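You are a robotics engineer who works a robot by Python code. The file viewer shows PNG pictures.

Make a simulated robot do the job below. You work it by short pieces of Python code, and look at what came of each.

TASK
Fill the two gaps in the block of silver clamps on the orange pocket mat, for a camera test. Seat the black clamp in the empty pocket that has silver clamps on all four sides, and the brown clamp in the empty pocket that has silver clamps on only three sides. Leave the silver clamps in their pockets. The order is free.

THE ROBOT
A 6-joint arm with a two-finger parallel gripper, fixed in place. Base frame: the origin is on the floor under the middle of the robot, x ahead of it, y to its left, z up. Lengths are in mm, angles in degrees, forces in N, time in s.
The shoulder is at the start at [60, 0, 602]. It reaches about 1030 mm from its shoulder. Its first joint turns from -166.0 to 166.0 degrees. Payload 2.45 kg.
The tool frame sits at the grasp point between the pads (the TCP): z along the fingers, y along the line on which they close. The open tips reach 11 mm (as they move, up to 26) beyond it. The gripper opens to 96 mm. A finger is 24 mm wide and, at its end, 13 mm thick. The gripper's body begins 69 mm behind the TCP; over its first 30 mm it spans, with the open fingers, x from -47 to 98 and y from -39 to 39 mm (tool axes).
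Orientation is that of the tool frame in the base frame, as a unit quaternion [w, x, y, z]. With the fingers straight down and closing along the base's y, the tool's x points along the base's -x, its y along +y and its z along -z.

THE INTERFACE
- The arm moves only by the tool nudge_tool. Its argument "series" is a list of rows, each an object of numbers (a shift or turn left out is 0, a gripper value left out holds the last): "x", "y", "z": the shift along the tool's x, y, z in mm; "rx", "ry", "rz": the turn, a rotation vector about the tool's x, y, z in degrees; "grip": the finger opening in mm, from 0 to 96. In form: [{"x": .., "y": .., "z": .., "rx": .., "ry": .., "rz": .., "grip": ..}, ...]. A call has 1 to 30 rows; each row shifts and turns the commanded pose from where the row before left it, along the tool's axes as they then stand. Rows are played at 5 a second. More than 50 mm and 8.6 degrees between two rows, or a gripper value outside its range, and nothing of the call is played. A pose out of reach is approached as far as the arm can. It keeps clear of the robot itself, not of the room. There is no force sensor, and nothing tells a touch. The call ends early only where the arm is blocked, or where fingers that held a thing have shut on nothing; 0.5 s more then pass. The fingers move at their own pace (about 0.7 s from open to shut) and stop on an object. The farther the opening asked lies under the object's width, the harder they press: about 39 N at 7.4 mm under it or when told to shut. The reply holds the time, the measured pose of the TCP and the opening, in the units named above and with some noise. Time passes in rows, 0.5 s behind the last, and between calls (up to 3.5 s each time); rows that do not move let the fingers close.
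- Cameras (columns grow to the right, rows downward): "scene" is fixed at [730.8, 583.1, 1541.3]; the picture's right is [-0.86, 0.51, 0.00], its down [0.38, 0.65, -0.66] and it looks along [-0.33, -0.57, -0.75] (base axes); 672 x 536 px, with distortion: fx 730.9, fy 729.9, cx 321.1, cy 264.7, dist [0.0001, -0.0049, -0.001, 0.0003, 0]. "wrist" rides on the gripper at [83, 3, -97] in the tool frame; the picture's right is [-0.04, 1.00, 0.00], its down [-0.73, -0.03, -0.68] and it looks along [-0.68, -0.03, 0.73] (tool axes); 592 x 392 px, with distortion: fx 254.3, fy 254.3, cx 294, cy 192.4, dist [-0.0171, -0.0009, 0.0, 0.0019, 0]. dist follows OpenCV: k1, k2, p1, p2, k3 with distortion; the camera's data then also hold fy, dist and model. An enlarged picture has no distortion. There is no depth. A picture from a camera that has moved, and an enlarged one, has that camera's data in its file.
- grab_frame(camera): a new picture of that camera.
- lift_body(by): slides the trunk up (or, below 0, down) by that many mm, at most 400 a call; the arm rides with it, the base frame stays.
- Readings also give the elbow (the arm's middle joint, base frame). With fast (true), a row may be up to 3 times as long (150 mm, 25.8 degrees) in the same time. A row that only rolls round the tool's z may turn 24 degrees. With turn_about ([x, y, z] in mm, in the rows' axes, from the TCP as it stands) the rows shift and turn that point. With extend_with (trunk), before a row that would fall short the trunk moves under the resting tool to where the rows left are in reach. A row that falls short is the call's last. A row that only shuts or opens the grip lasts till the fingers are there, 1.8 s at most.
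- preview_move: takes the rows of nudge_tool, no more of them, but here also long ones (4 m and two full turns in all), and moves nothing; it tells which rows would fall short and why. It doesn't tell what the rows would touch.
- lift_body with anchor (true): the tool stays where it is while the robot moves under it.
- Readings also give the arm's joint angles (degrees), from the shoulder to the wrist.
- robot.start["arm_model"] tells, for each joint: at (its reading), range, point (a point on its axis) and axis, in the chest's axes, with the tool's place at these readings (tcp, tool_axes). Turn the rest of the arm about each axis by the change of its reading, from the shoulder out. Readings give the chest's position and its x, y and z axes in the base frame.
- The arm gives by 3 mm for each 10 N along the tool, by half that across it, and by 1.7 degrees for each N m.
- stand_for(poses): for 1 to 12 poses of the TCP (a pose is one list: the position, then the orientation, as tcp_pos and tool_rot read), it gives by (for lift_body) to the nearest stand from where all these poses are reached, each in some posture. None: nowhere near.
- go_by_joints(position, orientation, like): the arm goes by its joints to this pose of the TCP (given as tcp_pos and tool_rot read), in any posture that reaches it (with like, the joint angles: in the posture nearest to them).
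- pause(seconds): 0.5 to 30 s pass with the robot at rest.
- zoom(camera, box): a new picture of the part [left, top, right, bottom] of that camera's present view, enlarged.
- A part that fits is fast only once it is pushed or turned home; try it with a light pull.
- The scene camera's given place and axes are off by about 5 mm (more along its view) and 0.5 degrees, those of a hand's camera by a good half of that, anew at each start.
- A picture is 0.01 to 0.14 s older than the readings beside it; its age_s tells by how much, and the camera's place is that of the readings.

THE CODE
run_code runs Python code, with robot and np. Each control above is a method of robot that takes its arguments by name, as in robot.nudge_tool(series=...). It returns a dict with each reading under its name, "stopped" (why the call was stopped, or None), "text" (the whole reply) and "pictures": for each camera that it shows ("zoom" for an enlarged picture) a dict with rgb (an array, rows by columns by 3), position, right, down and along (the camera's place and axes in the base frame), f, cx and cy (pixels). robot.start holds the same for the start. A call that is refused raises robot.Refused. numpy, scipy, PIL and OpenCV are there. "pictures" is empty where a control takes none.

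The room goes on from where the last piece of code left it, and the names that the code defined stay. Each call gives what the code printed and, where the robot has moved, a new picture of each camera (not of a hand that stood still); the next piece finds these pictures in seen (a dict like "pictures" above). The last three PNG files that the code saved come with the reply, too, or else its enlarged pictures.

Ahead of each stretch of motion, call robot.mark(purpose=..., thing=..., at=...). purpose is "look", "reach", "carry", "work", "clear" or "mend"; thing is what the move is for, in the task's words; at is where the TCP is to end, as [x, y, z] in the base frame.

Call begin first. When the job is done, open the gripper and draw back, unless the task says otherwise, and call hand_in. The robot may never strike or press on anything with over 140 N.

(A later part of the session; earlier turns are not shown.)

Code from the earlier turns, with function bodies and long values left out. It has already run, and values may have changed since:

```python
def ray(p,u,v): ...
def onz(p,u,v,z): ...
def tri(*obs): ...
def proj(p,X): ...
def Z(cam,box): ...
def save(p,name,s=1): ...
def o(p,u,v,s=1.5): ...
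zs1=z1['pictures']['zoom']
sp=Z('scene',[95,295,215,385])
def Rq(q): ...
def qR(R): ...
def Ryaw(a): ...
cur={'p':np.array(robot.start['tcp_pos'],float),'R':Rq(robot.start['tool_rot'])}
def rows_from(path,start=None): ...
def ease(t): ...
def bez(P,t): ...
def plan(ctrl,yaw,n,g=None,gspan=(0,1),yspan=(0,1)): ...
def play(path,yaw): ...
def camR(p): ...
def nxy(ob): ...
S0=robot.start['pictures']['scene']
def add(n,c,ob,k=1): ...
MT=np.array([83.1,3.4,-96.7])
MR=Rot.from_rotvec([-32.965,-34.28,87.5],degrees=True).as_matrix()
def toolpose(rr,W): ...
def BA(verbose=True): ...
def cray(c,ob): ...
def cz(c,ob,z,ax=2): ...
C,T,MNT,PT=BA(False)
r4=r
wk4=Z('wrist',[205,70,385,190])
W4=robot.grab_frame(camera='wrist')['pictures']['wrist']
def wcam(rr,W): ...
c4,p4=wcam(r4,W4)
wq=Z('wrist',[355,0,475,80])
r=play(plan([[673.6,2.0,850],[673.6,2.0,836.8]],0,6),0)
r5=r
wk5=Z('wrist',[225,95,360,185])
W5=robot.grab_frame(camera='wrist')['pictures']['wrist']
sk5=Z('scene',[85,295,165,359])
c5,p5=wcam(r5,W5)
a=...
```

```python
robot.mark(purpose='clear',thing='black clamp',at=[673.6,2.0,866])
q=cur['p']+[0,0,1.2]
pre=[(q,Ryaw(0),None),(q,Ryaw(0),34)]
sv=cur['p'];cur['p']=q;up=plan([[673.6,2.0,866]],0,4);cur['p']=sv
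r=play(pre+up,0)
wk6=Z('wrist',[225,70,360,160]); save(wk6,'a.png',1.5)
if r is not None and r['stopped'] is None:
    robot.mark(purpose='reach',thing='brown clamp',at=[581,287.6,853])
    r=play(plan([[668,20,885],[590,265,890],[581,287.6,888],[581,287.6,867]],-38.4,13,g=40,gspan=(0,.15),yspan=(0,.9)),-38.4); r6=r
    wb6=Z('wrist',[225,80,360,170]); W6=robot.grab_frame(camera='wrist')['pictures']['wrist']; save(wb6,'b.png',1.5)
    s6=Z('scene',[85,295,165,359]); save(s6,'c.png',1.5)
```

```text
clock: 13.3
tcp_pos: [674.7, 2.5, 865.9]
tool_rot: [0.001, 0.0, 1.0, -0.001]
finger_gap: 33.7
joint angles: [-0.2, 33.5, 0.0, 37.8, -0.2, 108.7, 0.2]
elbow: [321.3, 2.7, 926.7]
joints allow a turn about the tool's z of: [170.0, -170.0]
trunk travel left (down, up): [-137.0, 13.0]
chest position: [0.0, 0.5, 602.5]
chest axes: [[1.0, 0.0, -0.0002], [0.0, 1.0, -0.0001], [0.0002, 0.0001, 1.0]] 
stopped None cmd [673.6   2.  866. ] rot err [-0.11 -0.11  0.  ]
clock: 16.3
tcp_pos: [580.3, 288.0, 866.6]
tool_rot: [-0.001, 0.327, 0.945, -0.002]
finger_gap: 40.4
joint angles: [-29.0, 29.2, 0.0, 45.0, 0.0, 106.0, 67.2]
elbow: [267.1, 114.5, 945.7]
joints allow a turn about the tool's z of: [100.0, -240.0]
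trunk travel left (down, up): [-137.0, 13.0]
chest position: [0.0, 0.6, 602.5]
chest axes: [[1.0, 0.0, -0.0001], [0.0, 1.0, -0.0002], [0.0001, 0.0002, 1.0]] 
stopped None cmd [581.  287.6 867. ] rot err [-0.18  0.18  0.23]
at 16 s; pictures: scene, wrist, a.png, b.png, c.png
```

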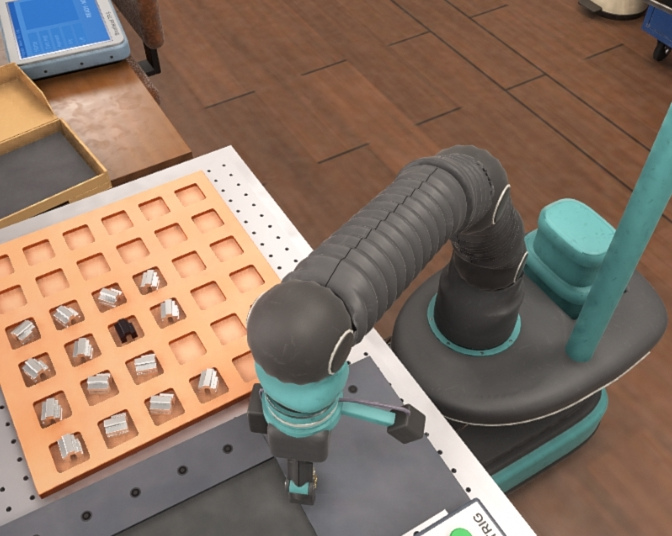

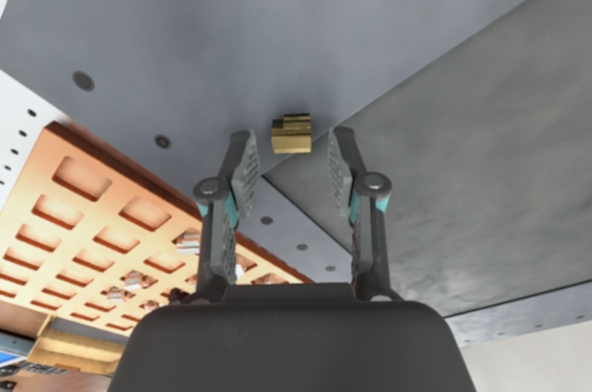

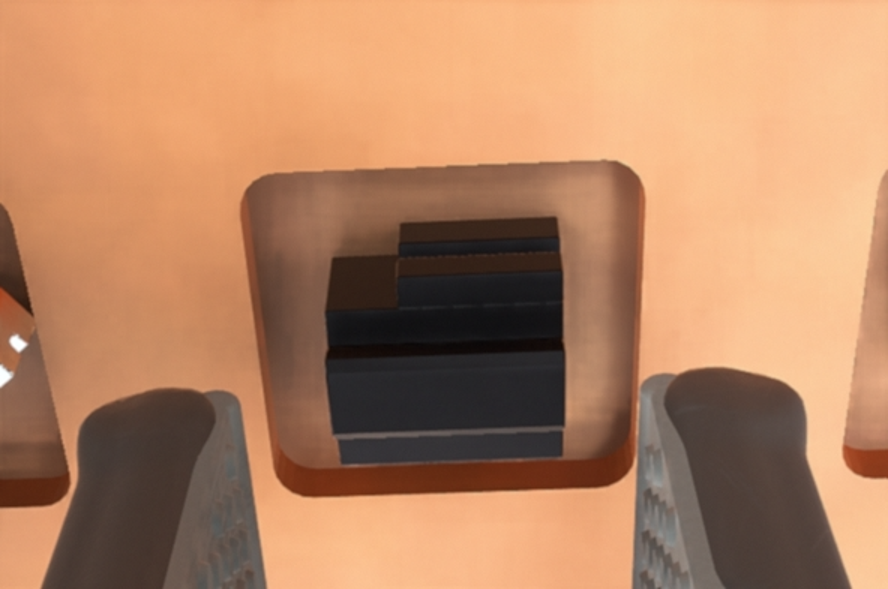

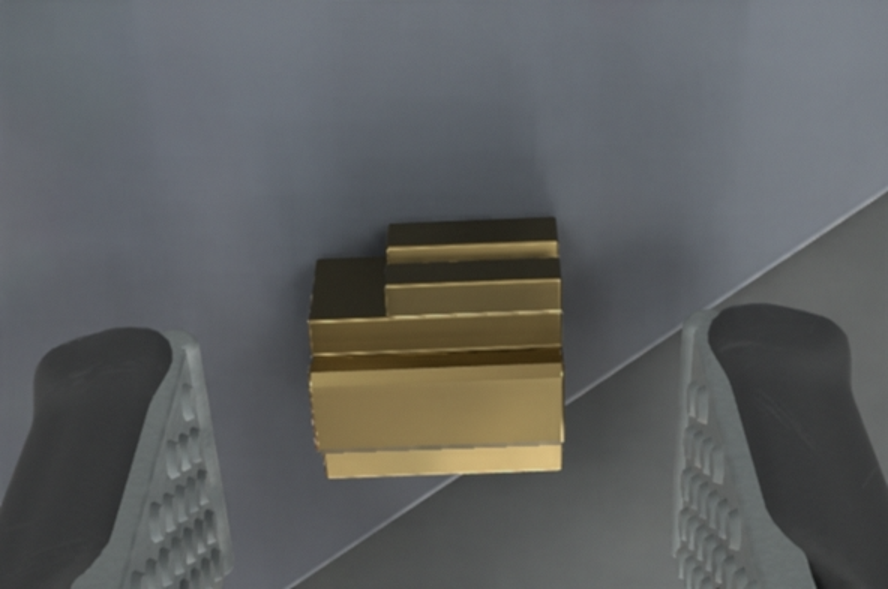

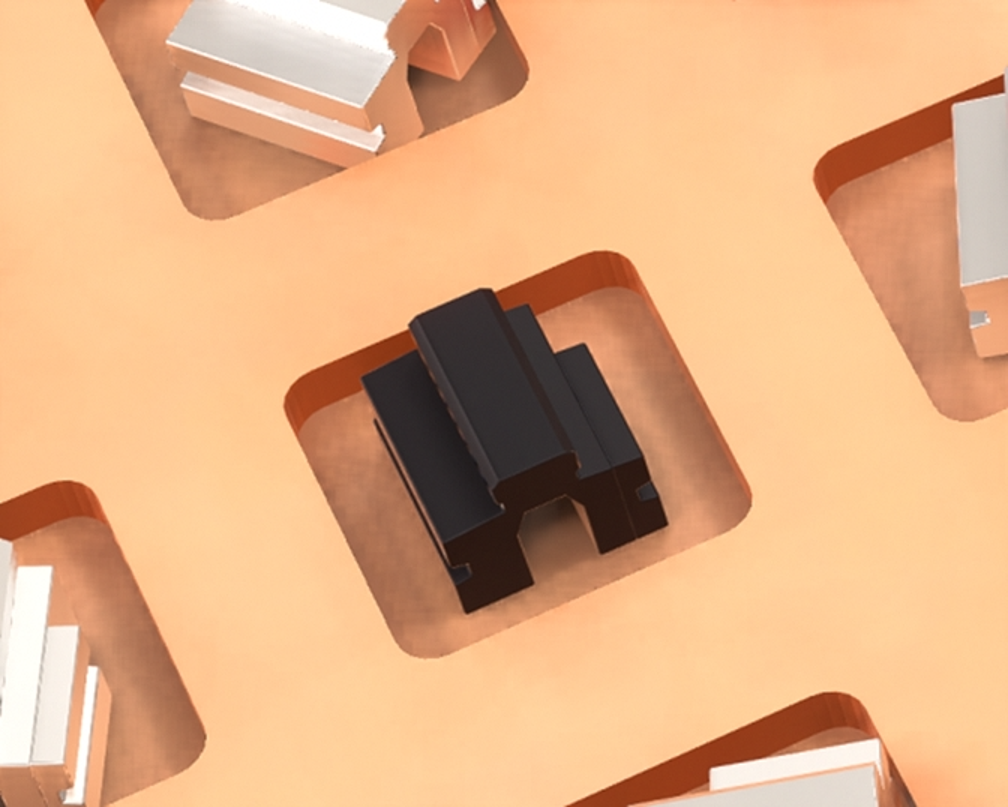

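```python
B=np.array([cz(MNT,o(wb6,*uv),37.9) for uv in [(328,478),(562,470),(560,279),(309,320)]]);print(B,(B[0]+B[2])/2)
off=(B[0]+B[2])/2
tgt=cur['p']+cur['R']@np.array([off[0],off[1],13.5])
robot.mark(purpose='reach',thing='brown clamp',at=[float(v) for v in tgt])
path=plan([tgt],-38.4,4,g=34,gspan=(.5,1))+[(tgt,Ryaw(-38.4),None),(tgt,Ryaw(-38.4),16)]
r=play(path,-38.4); r7=r
wb7=Z('wrist',[225,100,360,190]); save(wb7,'a.png',1.5)
s7=Z('scene',[265,450,345,514]); save(s7,'b.png',1.5)
```

```text
[[-10.63 -12.02  37.9 ]
 [-10.65  10.94  37.9 ]
 [  9.73  10.66  37.9 ]
 [  6.6  -12.17  37.9 ]] [-0.45 -0.68 37.9 ]
clock: 17.8
tcp_pos: [582.2, 286.5, 853.3]
tool_rot: [-0.002, 0.327, 0.945, -0.002]
finger_gap: 23.2
joint angles: [-28.8, 28.0, 0.0, 49.0, 0.0, 103.2, 67.1]
elbow: [263.5, 111.7, 950.4]
joints allow a turn about the tool's z of: [100.0, -240.0]
trunk travel left (down, up): [-137.0, 13.0]
chest position: [-0.1, 0.5, 602.5]
chest axes: [[1.0, 0.0, -0.0001], [0.0, 1.0, -0.0002], [0.0001, 0.0002, 1.0]] 
stopped None cmd [580.93 286.79 853.5 ] rot err [-0.14  0.29  0.23]
at 18 s; pictures: scene, wrist, a.png, b.png
```

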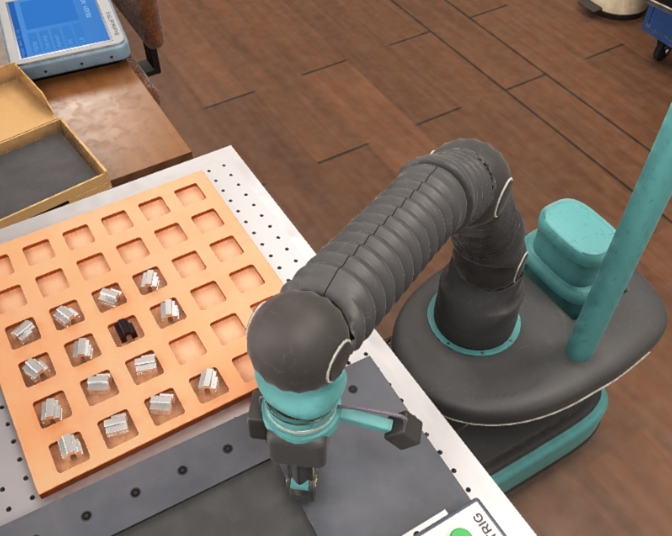

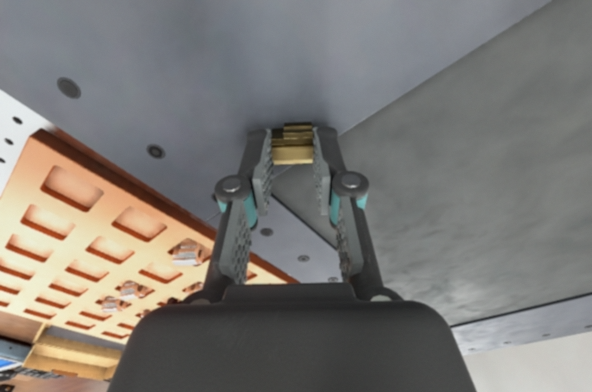

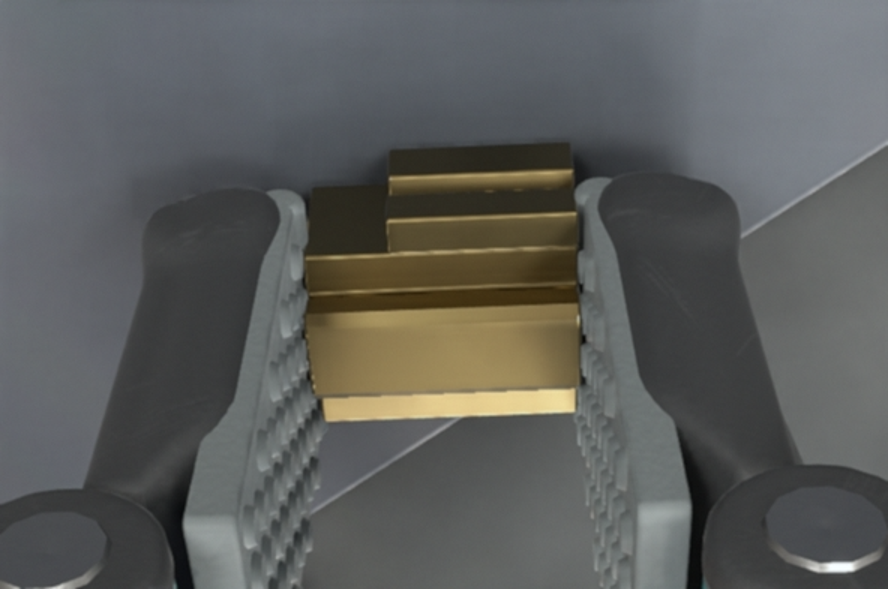

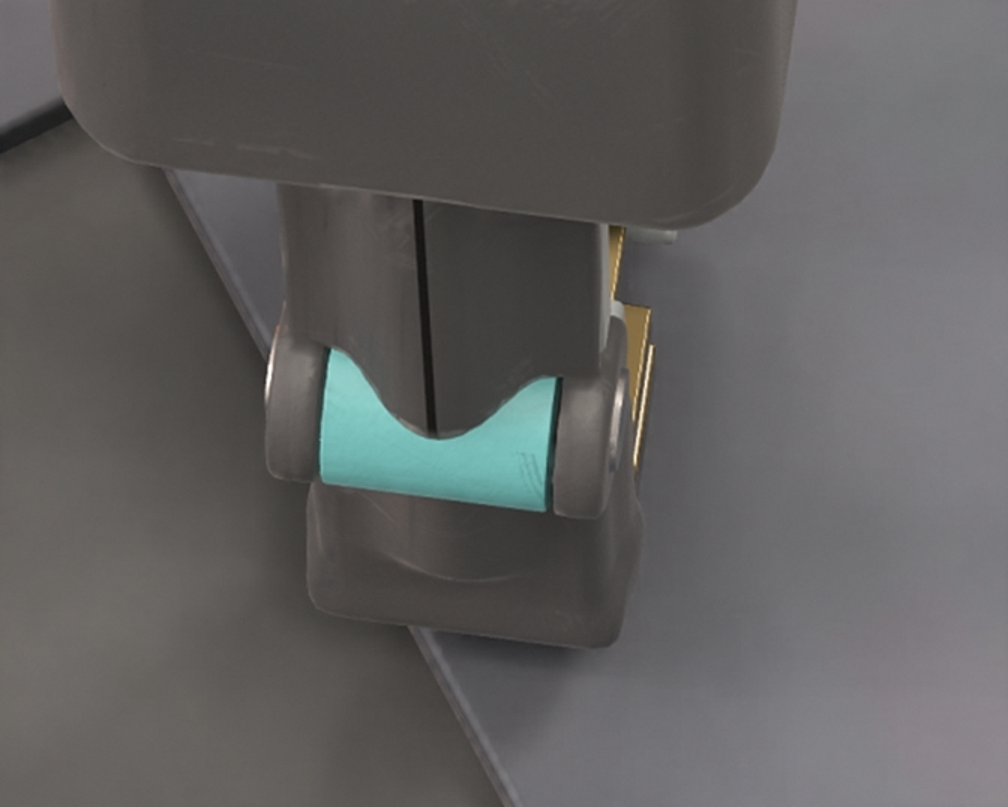

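```python
robot.mark(purpose='carry',thing='brown clamp',at=[617.8,63.3,839])
p0=cur['p'].copy()
r=play(plan([[p0[0],p0[1],895],[p0[0]+3,p0[1]-15,892],[616,80,882],[617.8,63.3,880],[617.8,63.3,860]],0,13,yspan=(.12,.92)),0); r8=r
wb8=Z('wrist',[205,70,385,190]); W8=robot.grab_frame(camera='wrist')['pictures']['wrist']; save(wb8,'a.png',1.5)
s8=Z('scene',[125,295,245,391]); save(s8,'b.png',1.5)
```

```text
clock: 20.7
tcp_pos: [618.2, 64.0, 861.4]
tool_rot: [-0.003, 0.0, 1.0, -0.001]
finger_gap: 23.2
joint angles: [-6.5, 21.9, 0.0, 57.7, -0.1, 100.7, 6.5]
elbow: [249.8, 23.4, 971.8]
joints allow a turn about the tool's z of: [160.0, -170.0]
trunk travel left (down, up): [-137.0, 13.0]
chest position: [0.0, 0.5, 602.5]
chest axes: [[1.0, 0.0, -0.0001], [0.0, 1.0, -0.0001], [0.0001, 0.0001, 1.0]] 
stopped None cmd [617.8  63.3 860. ] rot err [-0.11  0.34  0.  ]
at 21 s; pictures: scene, wrist, a.png, b.png
```

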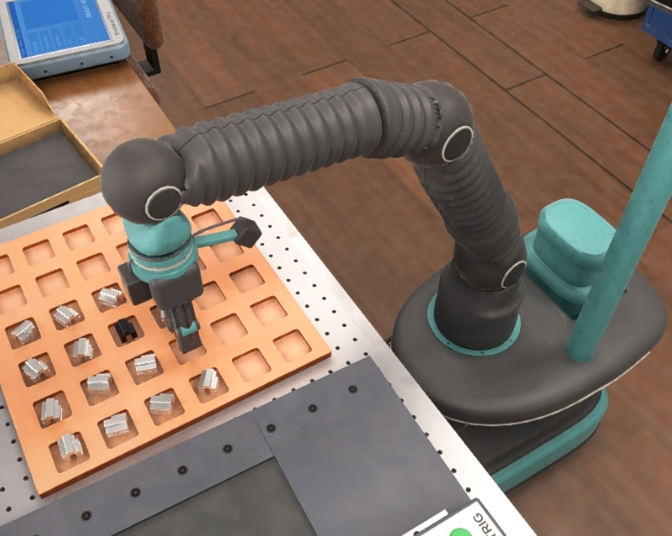

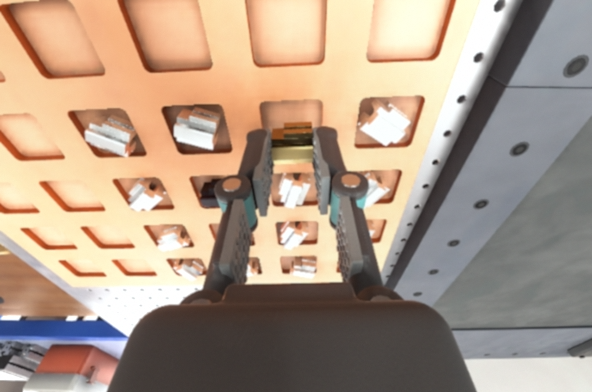

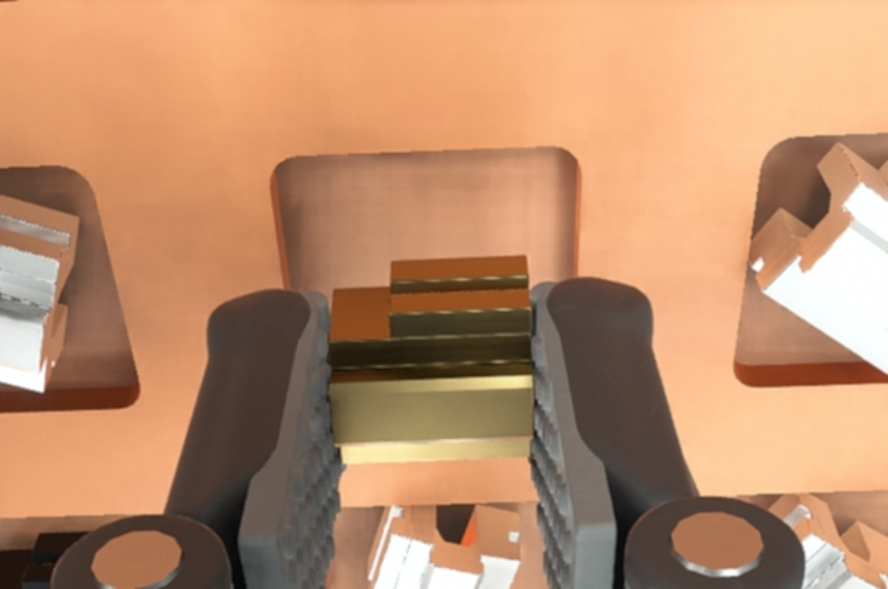

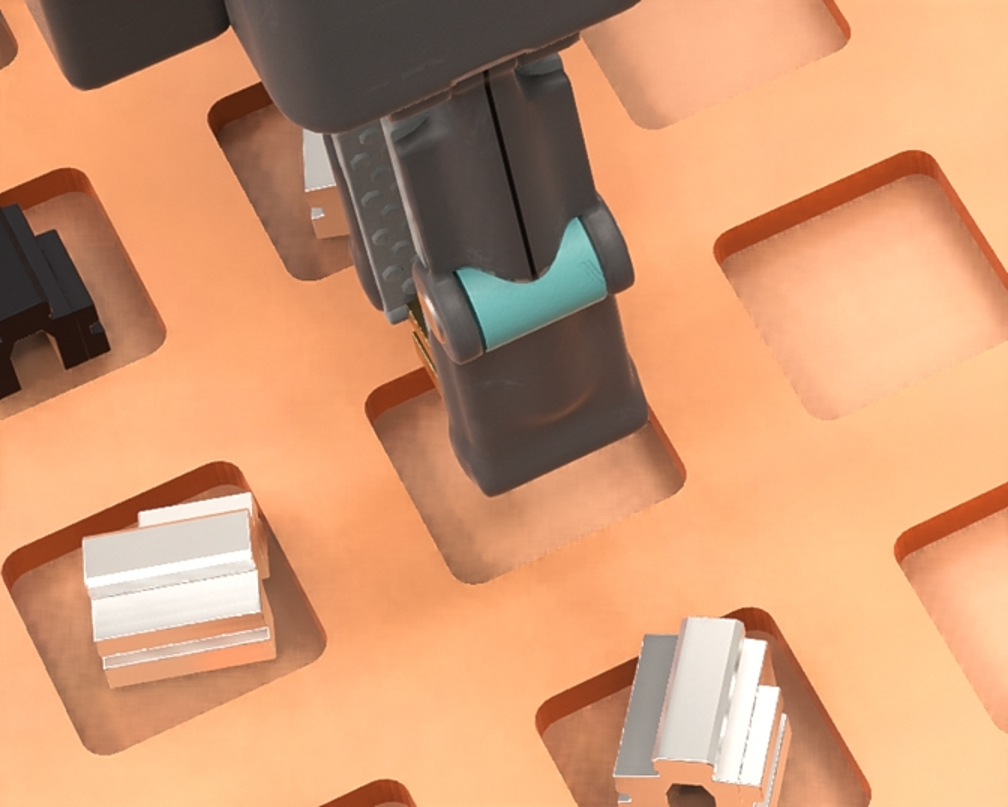

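```python
c8,p8=wcam(r8,W8);E=[cz(c8,o(wb8,*uv),808.3) for uv in [(425,151),(277,240),(579,230),(820,385)]];print(p8,E)
print('held',cz(MNT,o(wb8,527,255),10.6,0),'neighbour',cz(c8,o(wb8,763,292),814))
robot.mark(purpose='carry',thing='brown clamp',at=[618,62.8,839])
r=play(plan([[618,62.8,850],[618,62.8,838.9]],0,6),0); r9=r
wb9=Z('wrist',[225,95,360,185]); W9=robot.grab_frame(camera='wrist')['pictures']['wrist']; save(wb9,'a.png',1.5)
s9=Z('scene',[145,312,225,376]); save(s9,'b.png',1.5)
```

```text
[618.17  63.42 861.01] [array([600.87,  63.04, 808.3 ]), array([611.94,  43.13, 808.3 ]), array([612.15,  82.54, 808.3 ]), array([637.26, 117.85, 808.3 ])]
held [10.6  11.57 37.24] neighbour [618.9  106.16 814.  ]
clock: 22.2
tcp_pos: [617.6, 62.8, 839.4]
tool_rot: [-0.002, 0.0, 1.0, -0.001]
finger_gap: 23.2
joint angles: [-6.5, 20.9, 0.0, 62.3, -0.1, 97.0, 6.5]
elbow: [245.0, 21.3, 977.8]
joints allow a turn about the tool's z of: [160.0, -170.0]
trunk travel left (down, up): [-137.0, 13.0]
chest position: [-0.1, 0.5, 602.5]
chest axes: [[1.0, 0.0, -0.0001], [0.0, 1.0, -0.0001], [0.0001, 0.0001, 1.0]] 
stopped None cmd [618.   62.8 838.9] rot err [-0.11  0.23  0.  ]
at 22 s; pictures: scene, wrist, a.png, b.png
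```

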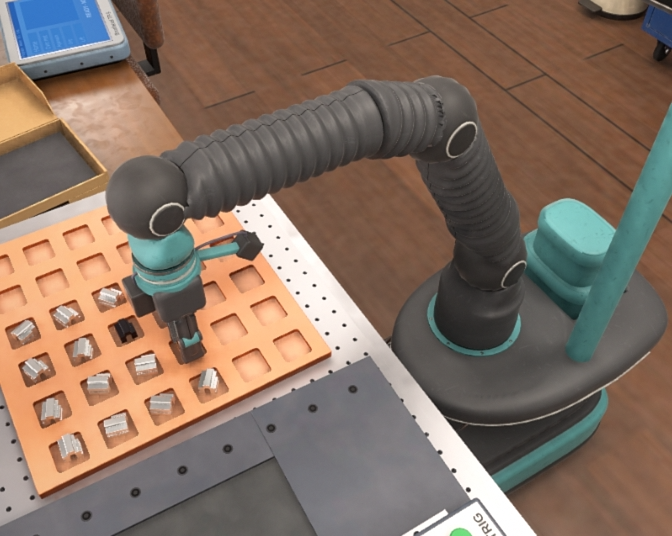

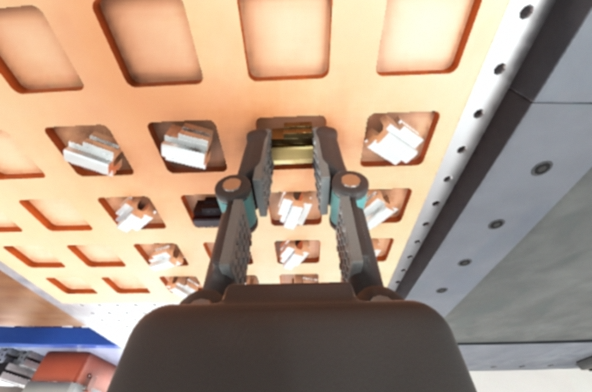

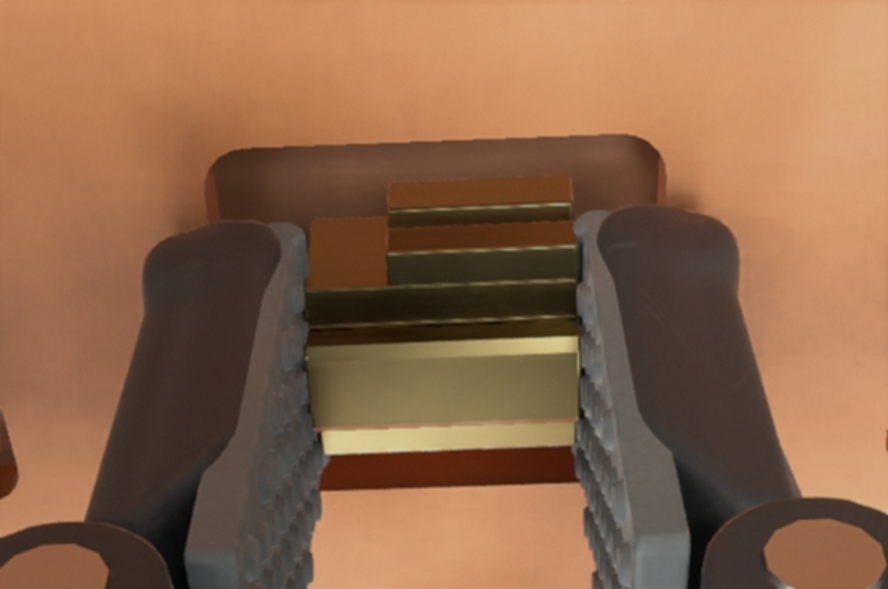

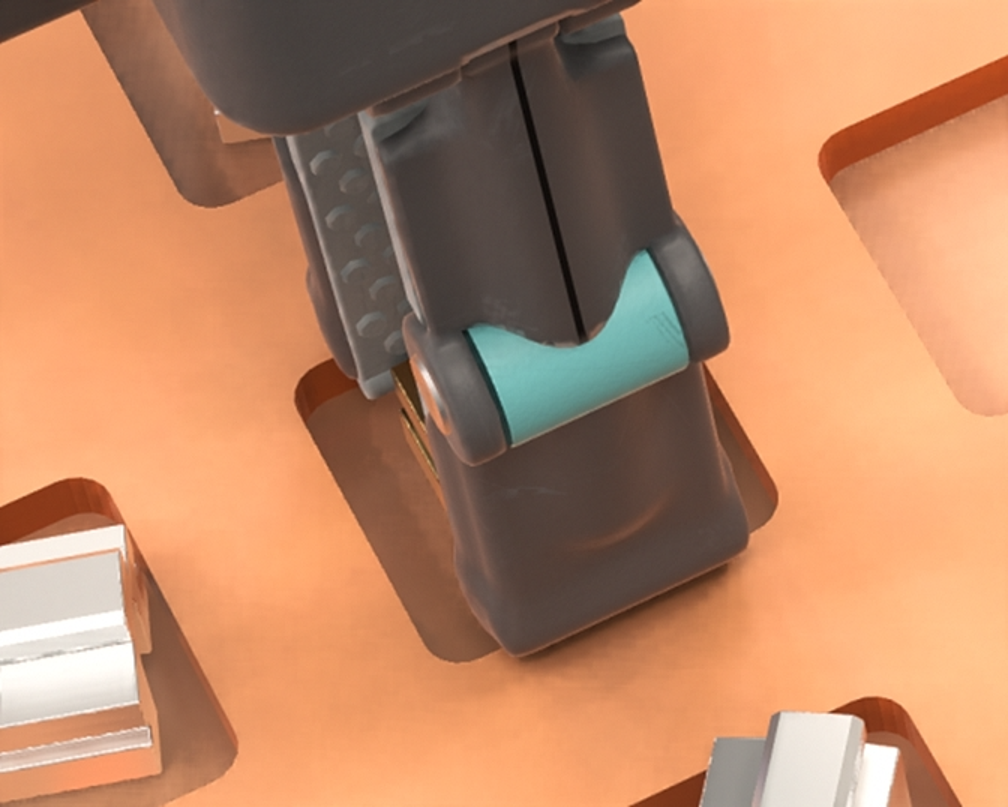

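```python
robot.mark(purpose='clear',thing='brown clamp',at=[470,130,955])
q=cur['p'].copy();cur['g']=34
path=[(q,Ryaw(0),34)]+plan([[618,62.8,900],[612,65,925],[470,130,955]],0,12,g=96,gspan=(.4,.85))
r=play(path,0)
sf=Z('scene',[0,250,260,500]);sf2=Z('scene',[95,295,215,385]);save(sf,'a.png',1.5);save(sf2,'b.png',1.5)
d=np.abs(sf['rgb'].astype(float)-zs1['rgb']).max(2);save(np.clip(d*3,0,255).astype(np.uint8),'c.png')
```

```text
clock: 25.6
tcp_pos: [470.2, 130.9, 956.0]
tool_rot: [0.0, 0.001, 1.0, -0.001]
finger_gap: 95.5
joint angles: [-17.7, 5.8, 0.0, 64.8, -0.1, 109.4, 17.8]
elbow: [138.6, 24.8, 1013.2]
joints allow a turn about the tool's z of: [150.0, -190.0]
trunk travel left (down, up): [-137.0, 13.0]
chest position: [0.0, 0.5, 602.5]
chest axes: [[1.0, 0.0, -0.0001], [0.0, 1.0, -0.0001], [0.0001, 0.0001, 1.0]] 
stopped None cmd [470. 130. 955.] rot err [-0.11  0.   -0.11]
at 26 s; pictures: scene, wrist, a.png, b.png, c.png
```

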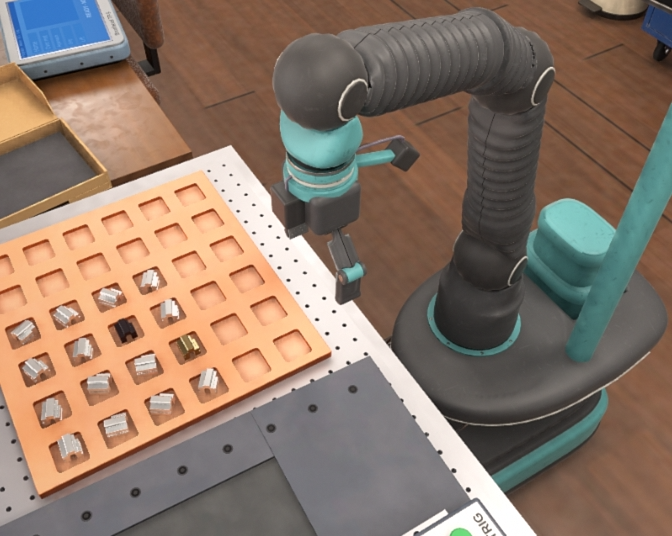

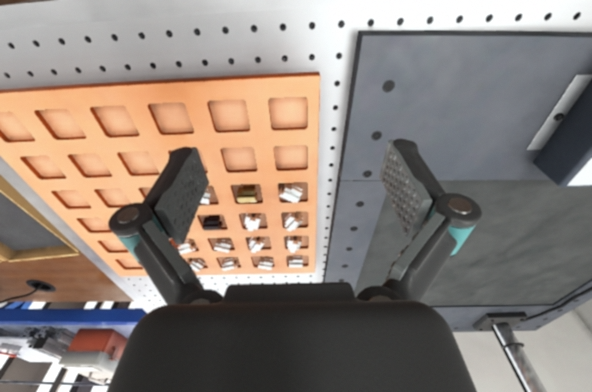

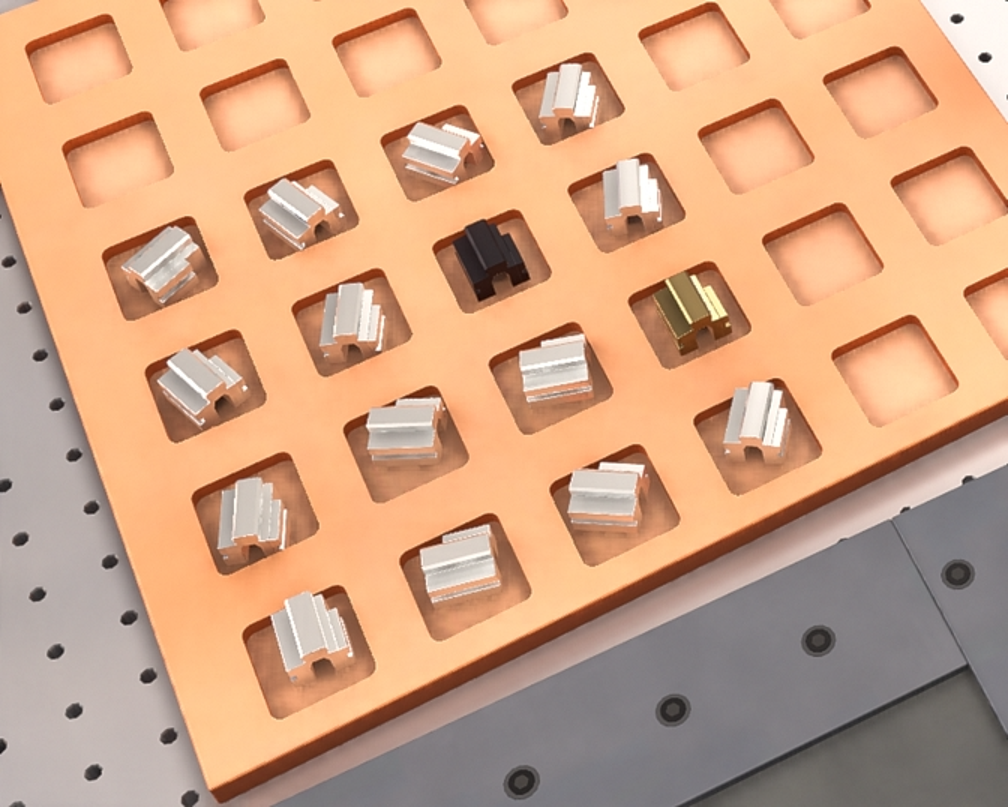

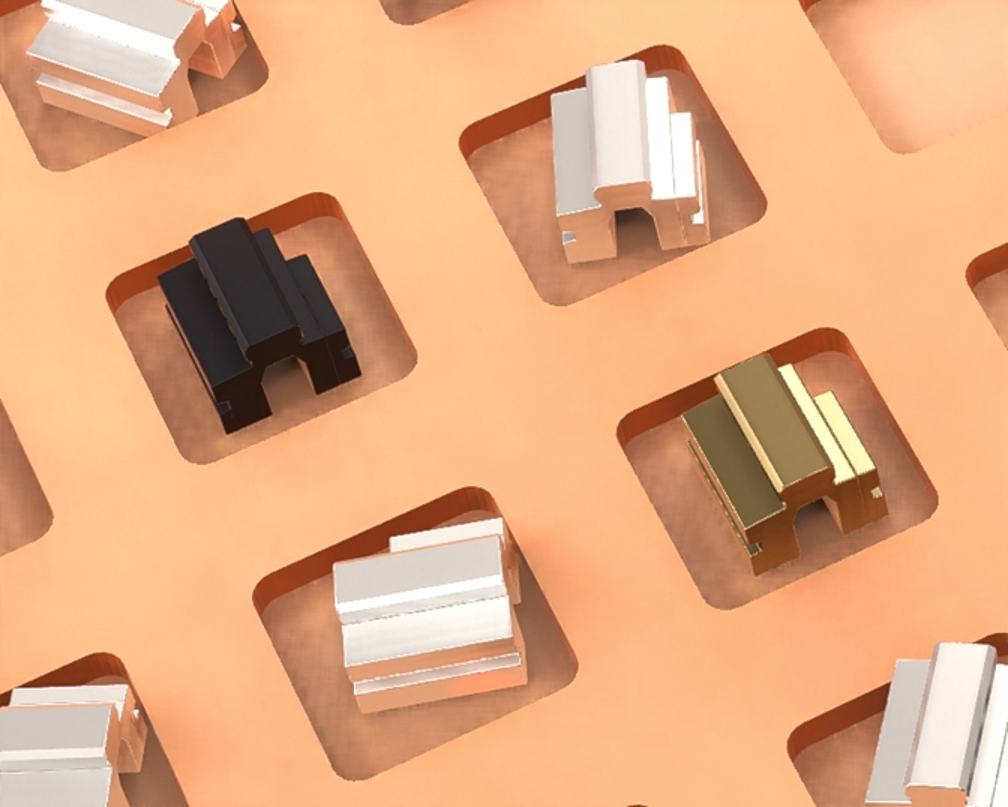

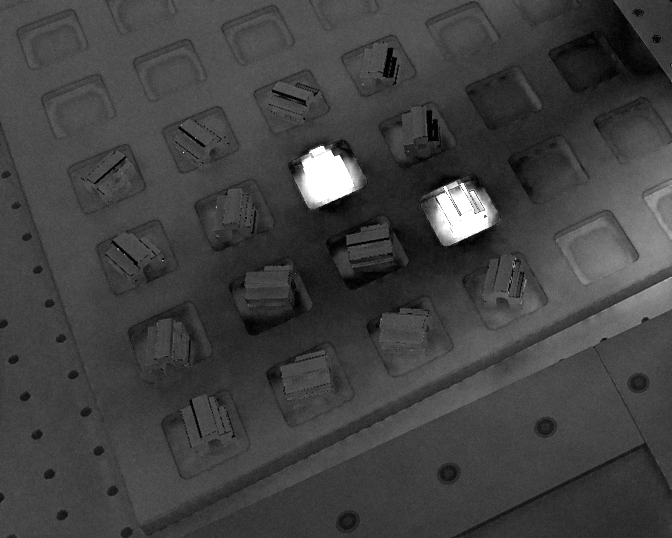

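Request:
hand_in()

```text
Handed in.
```

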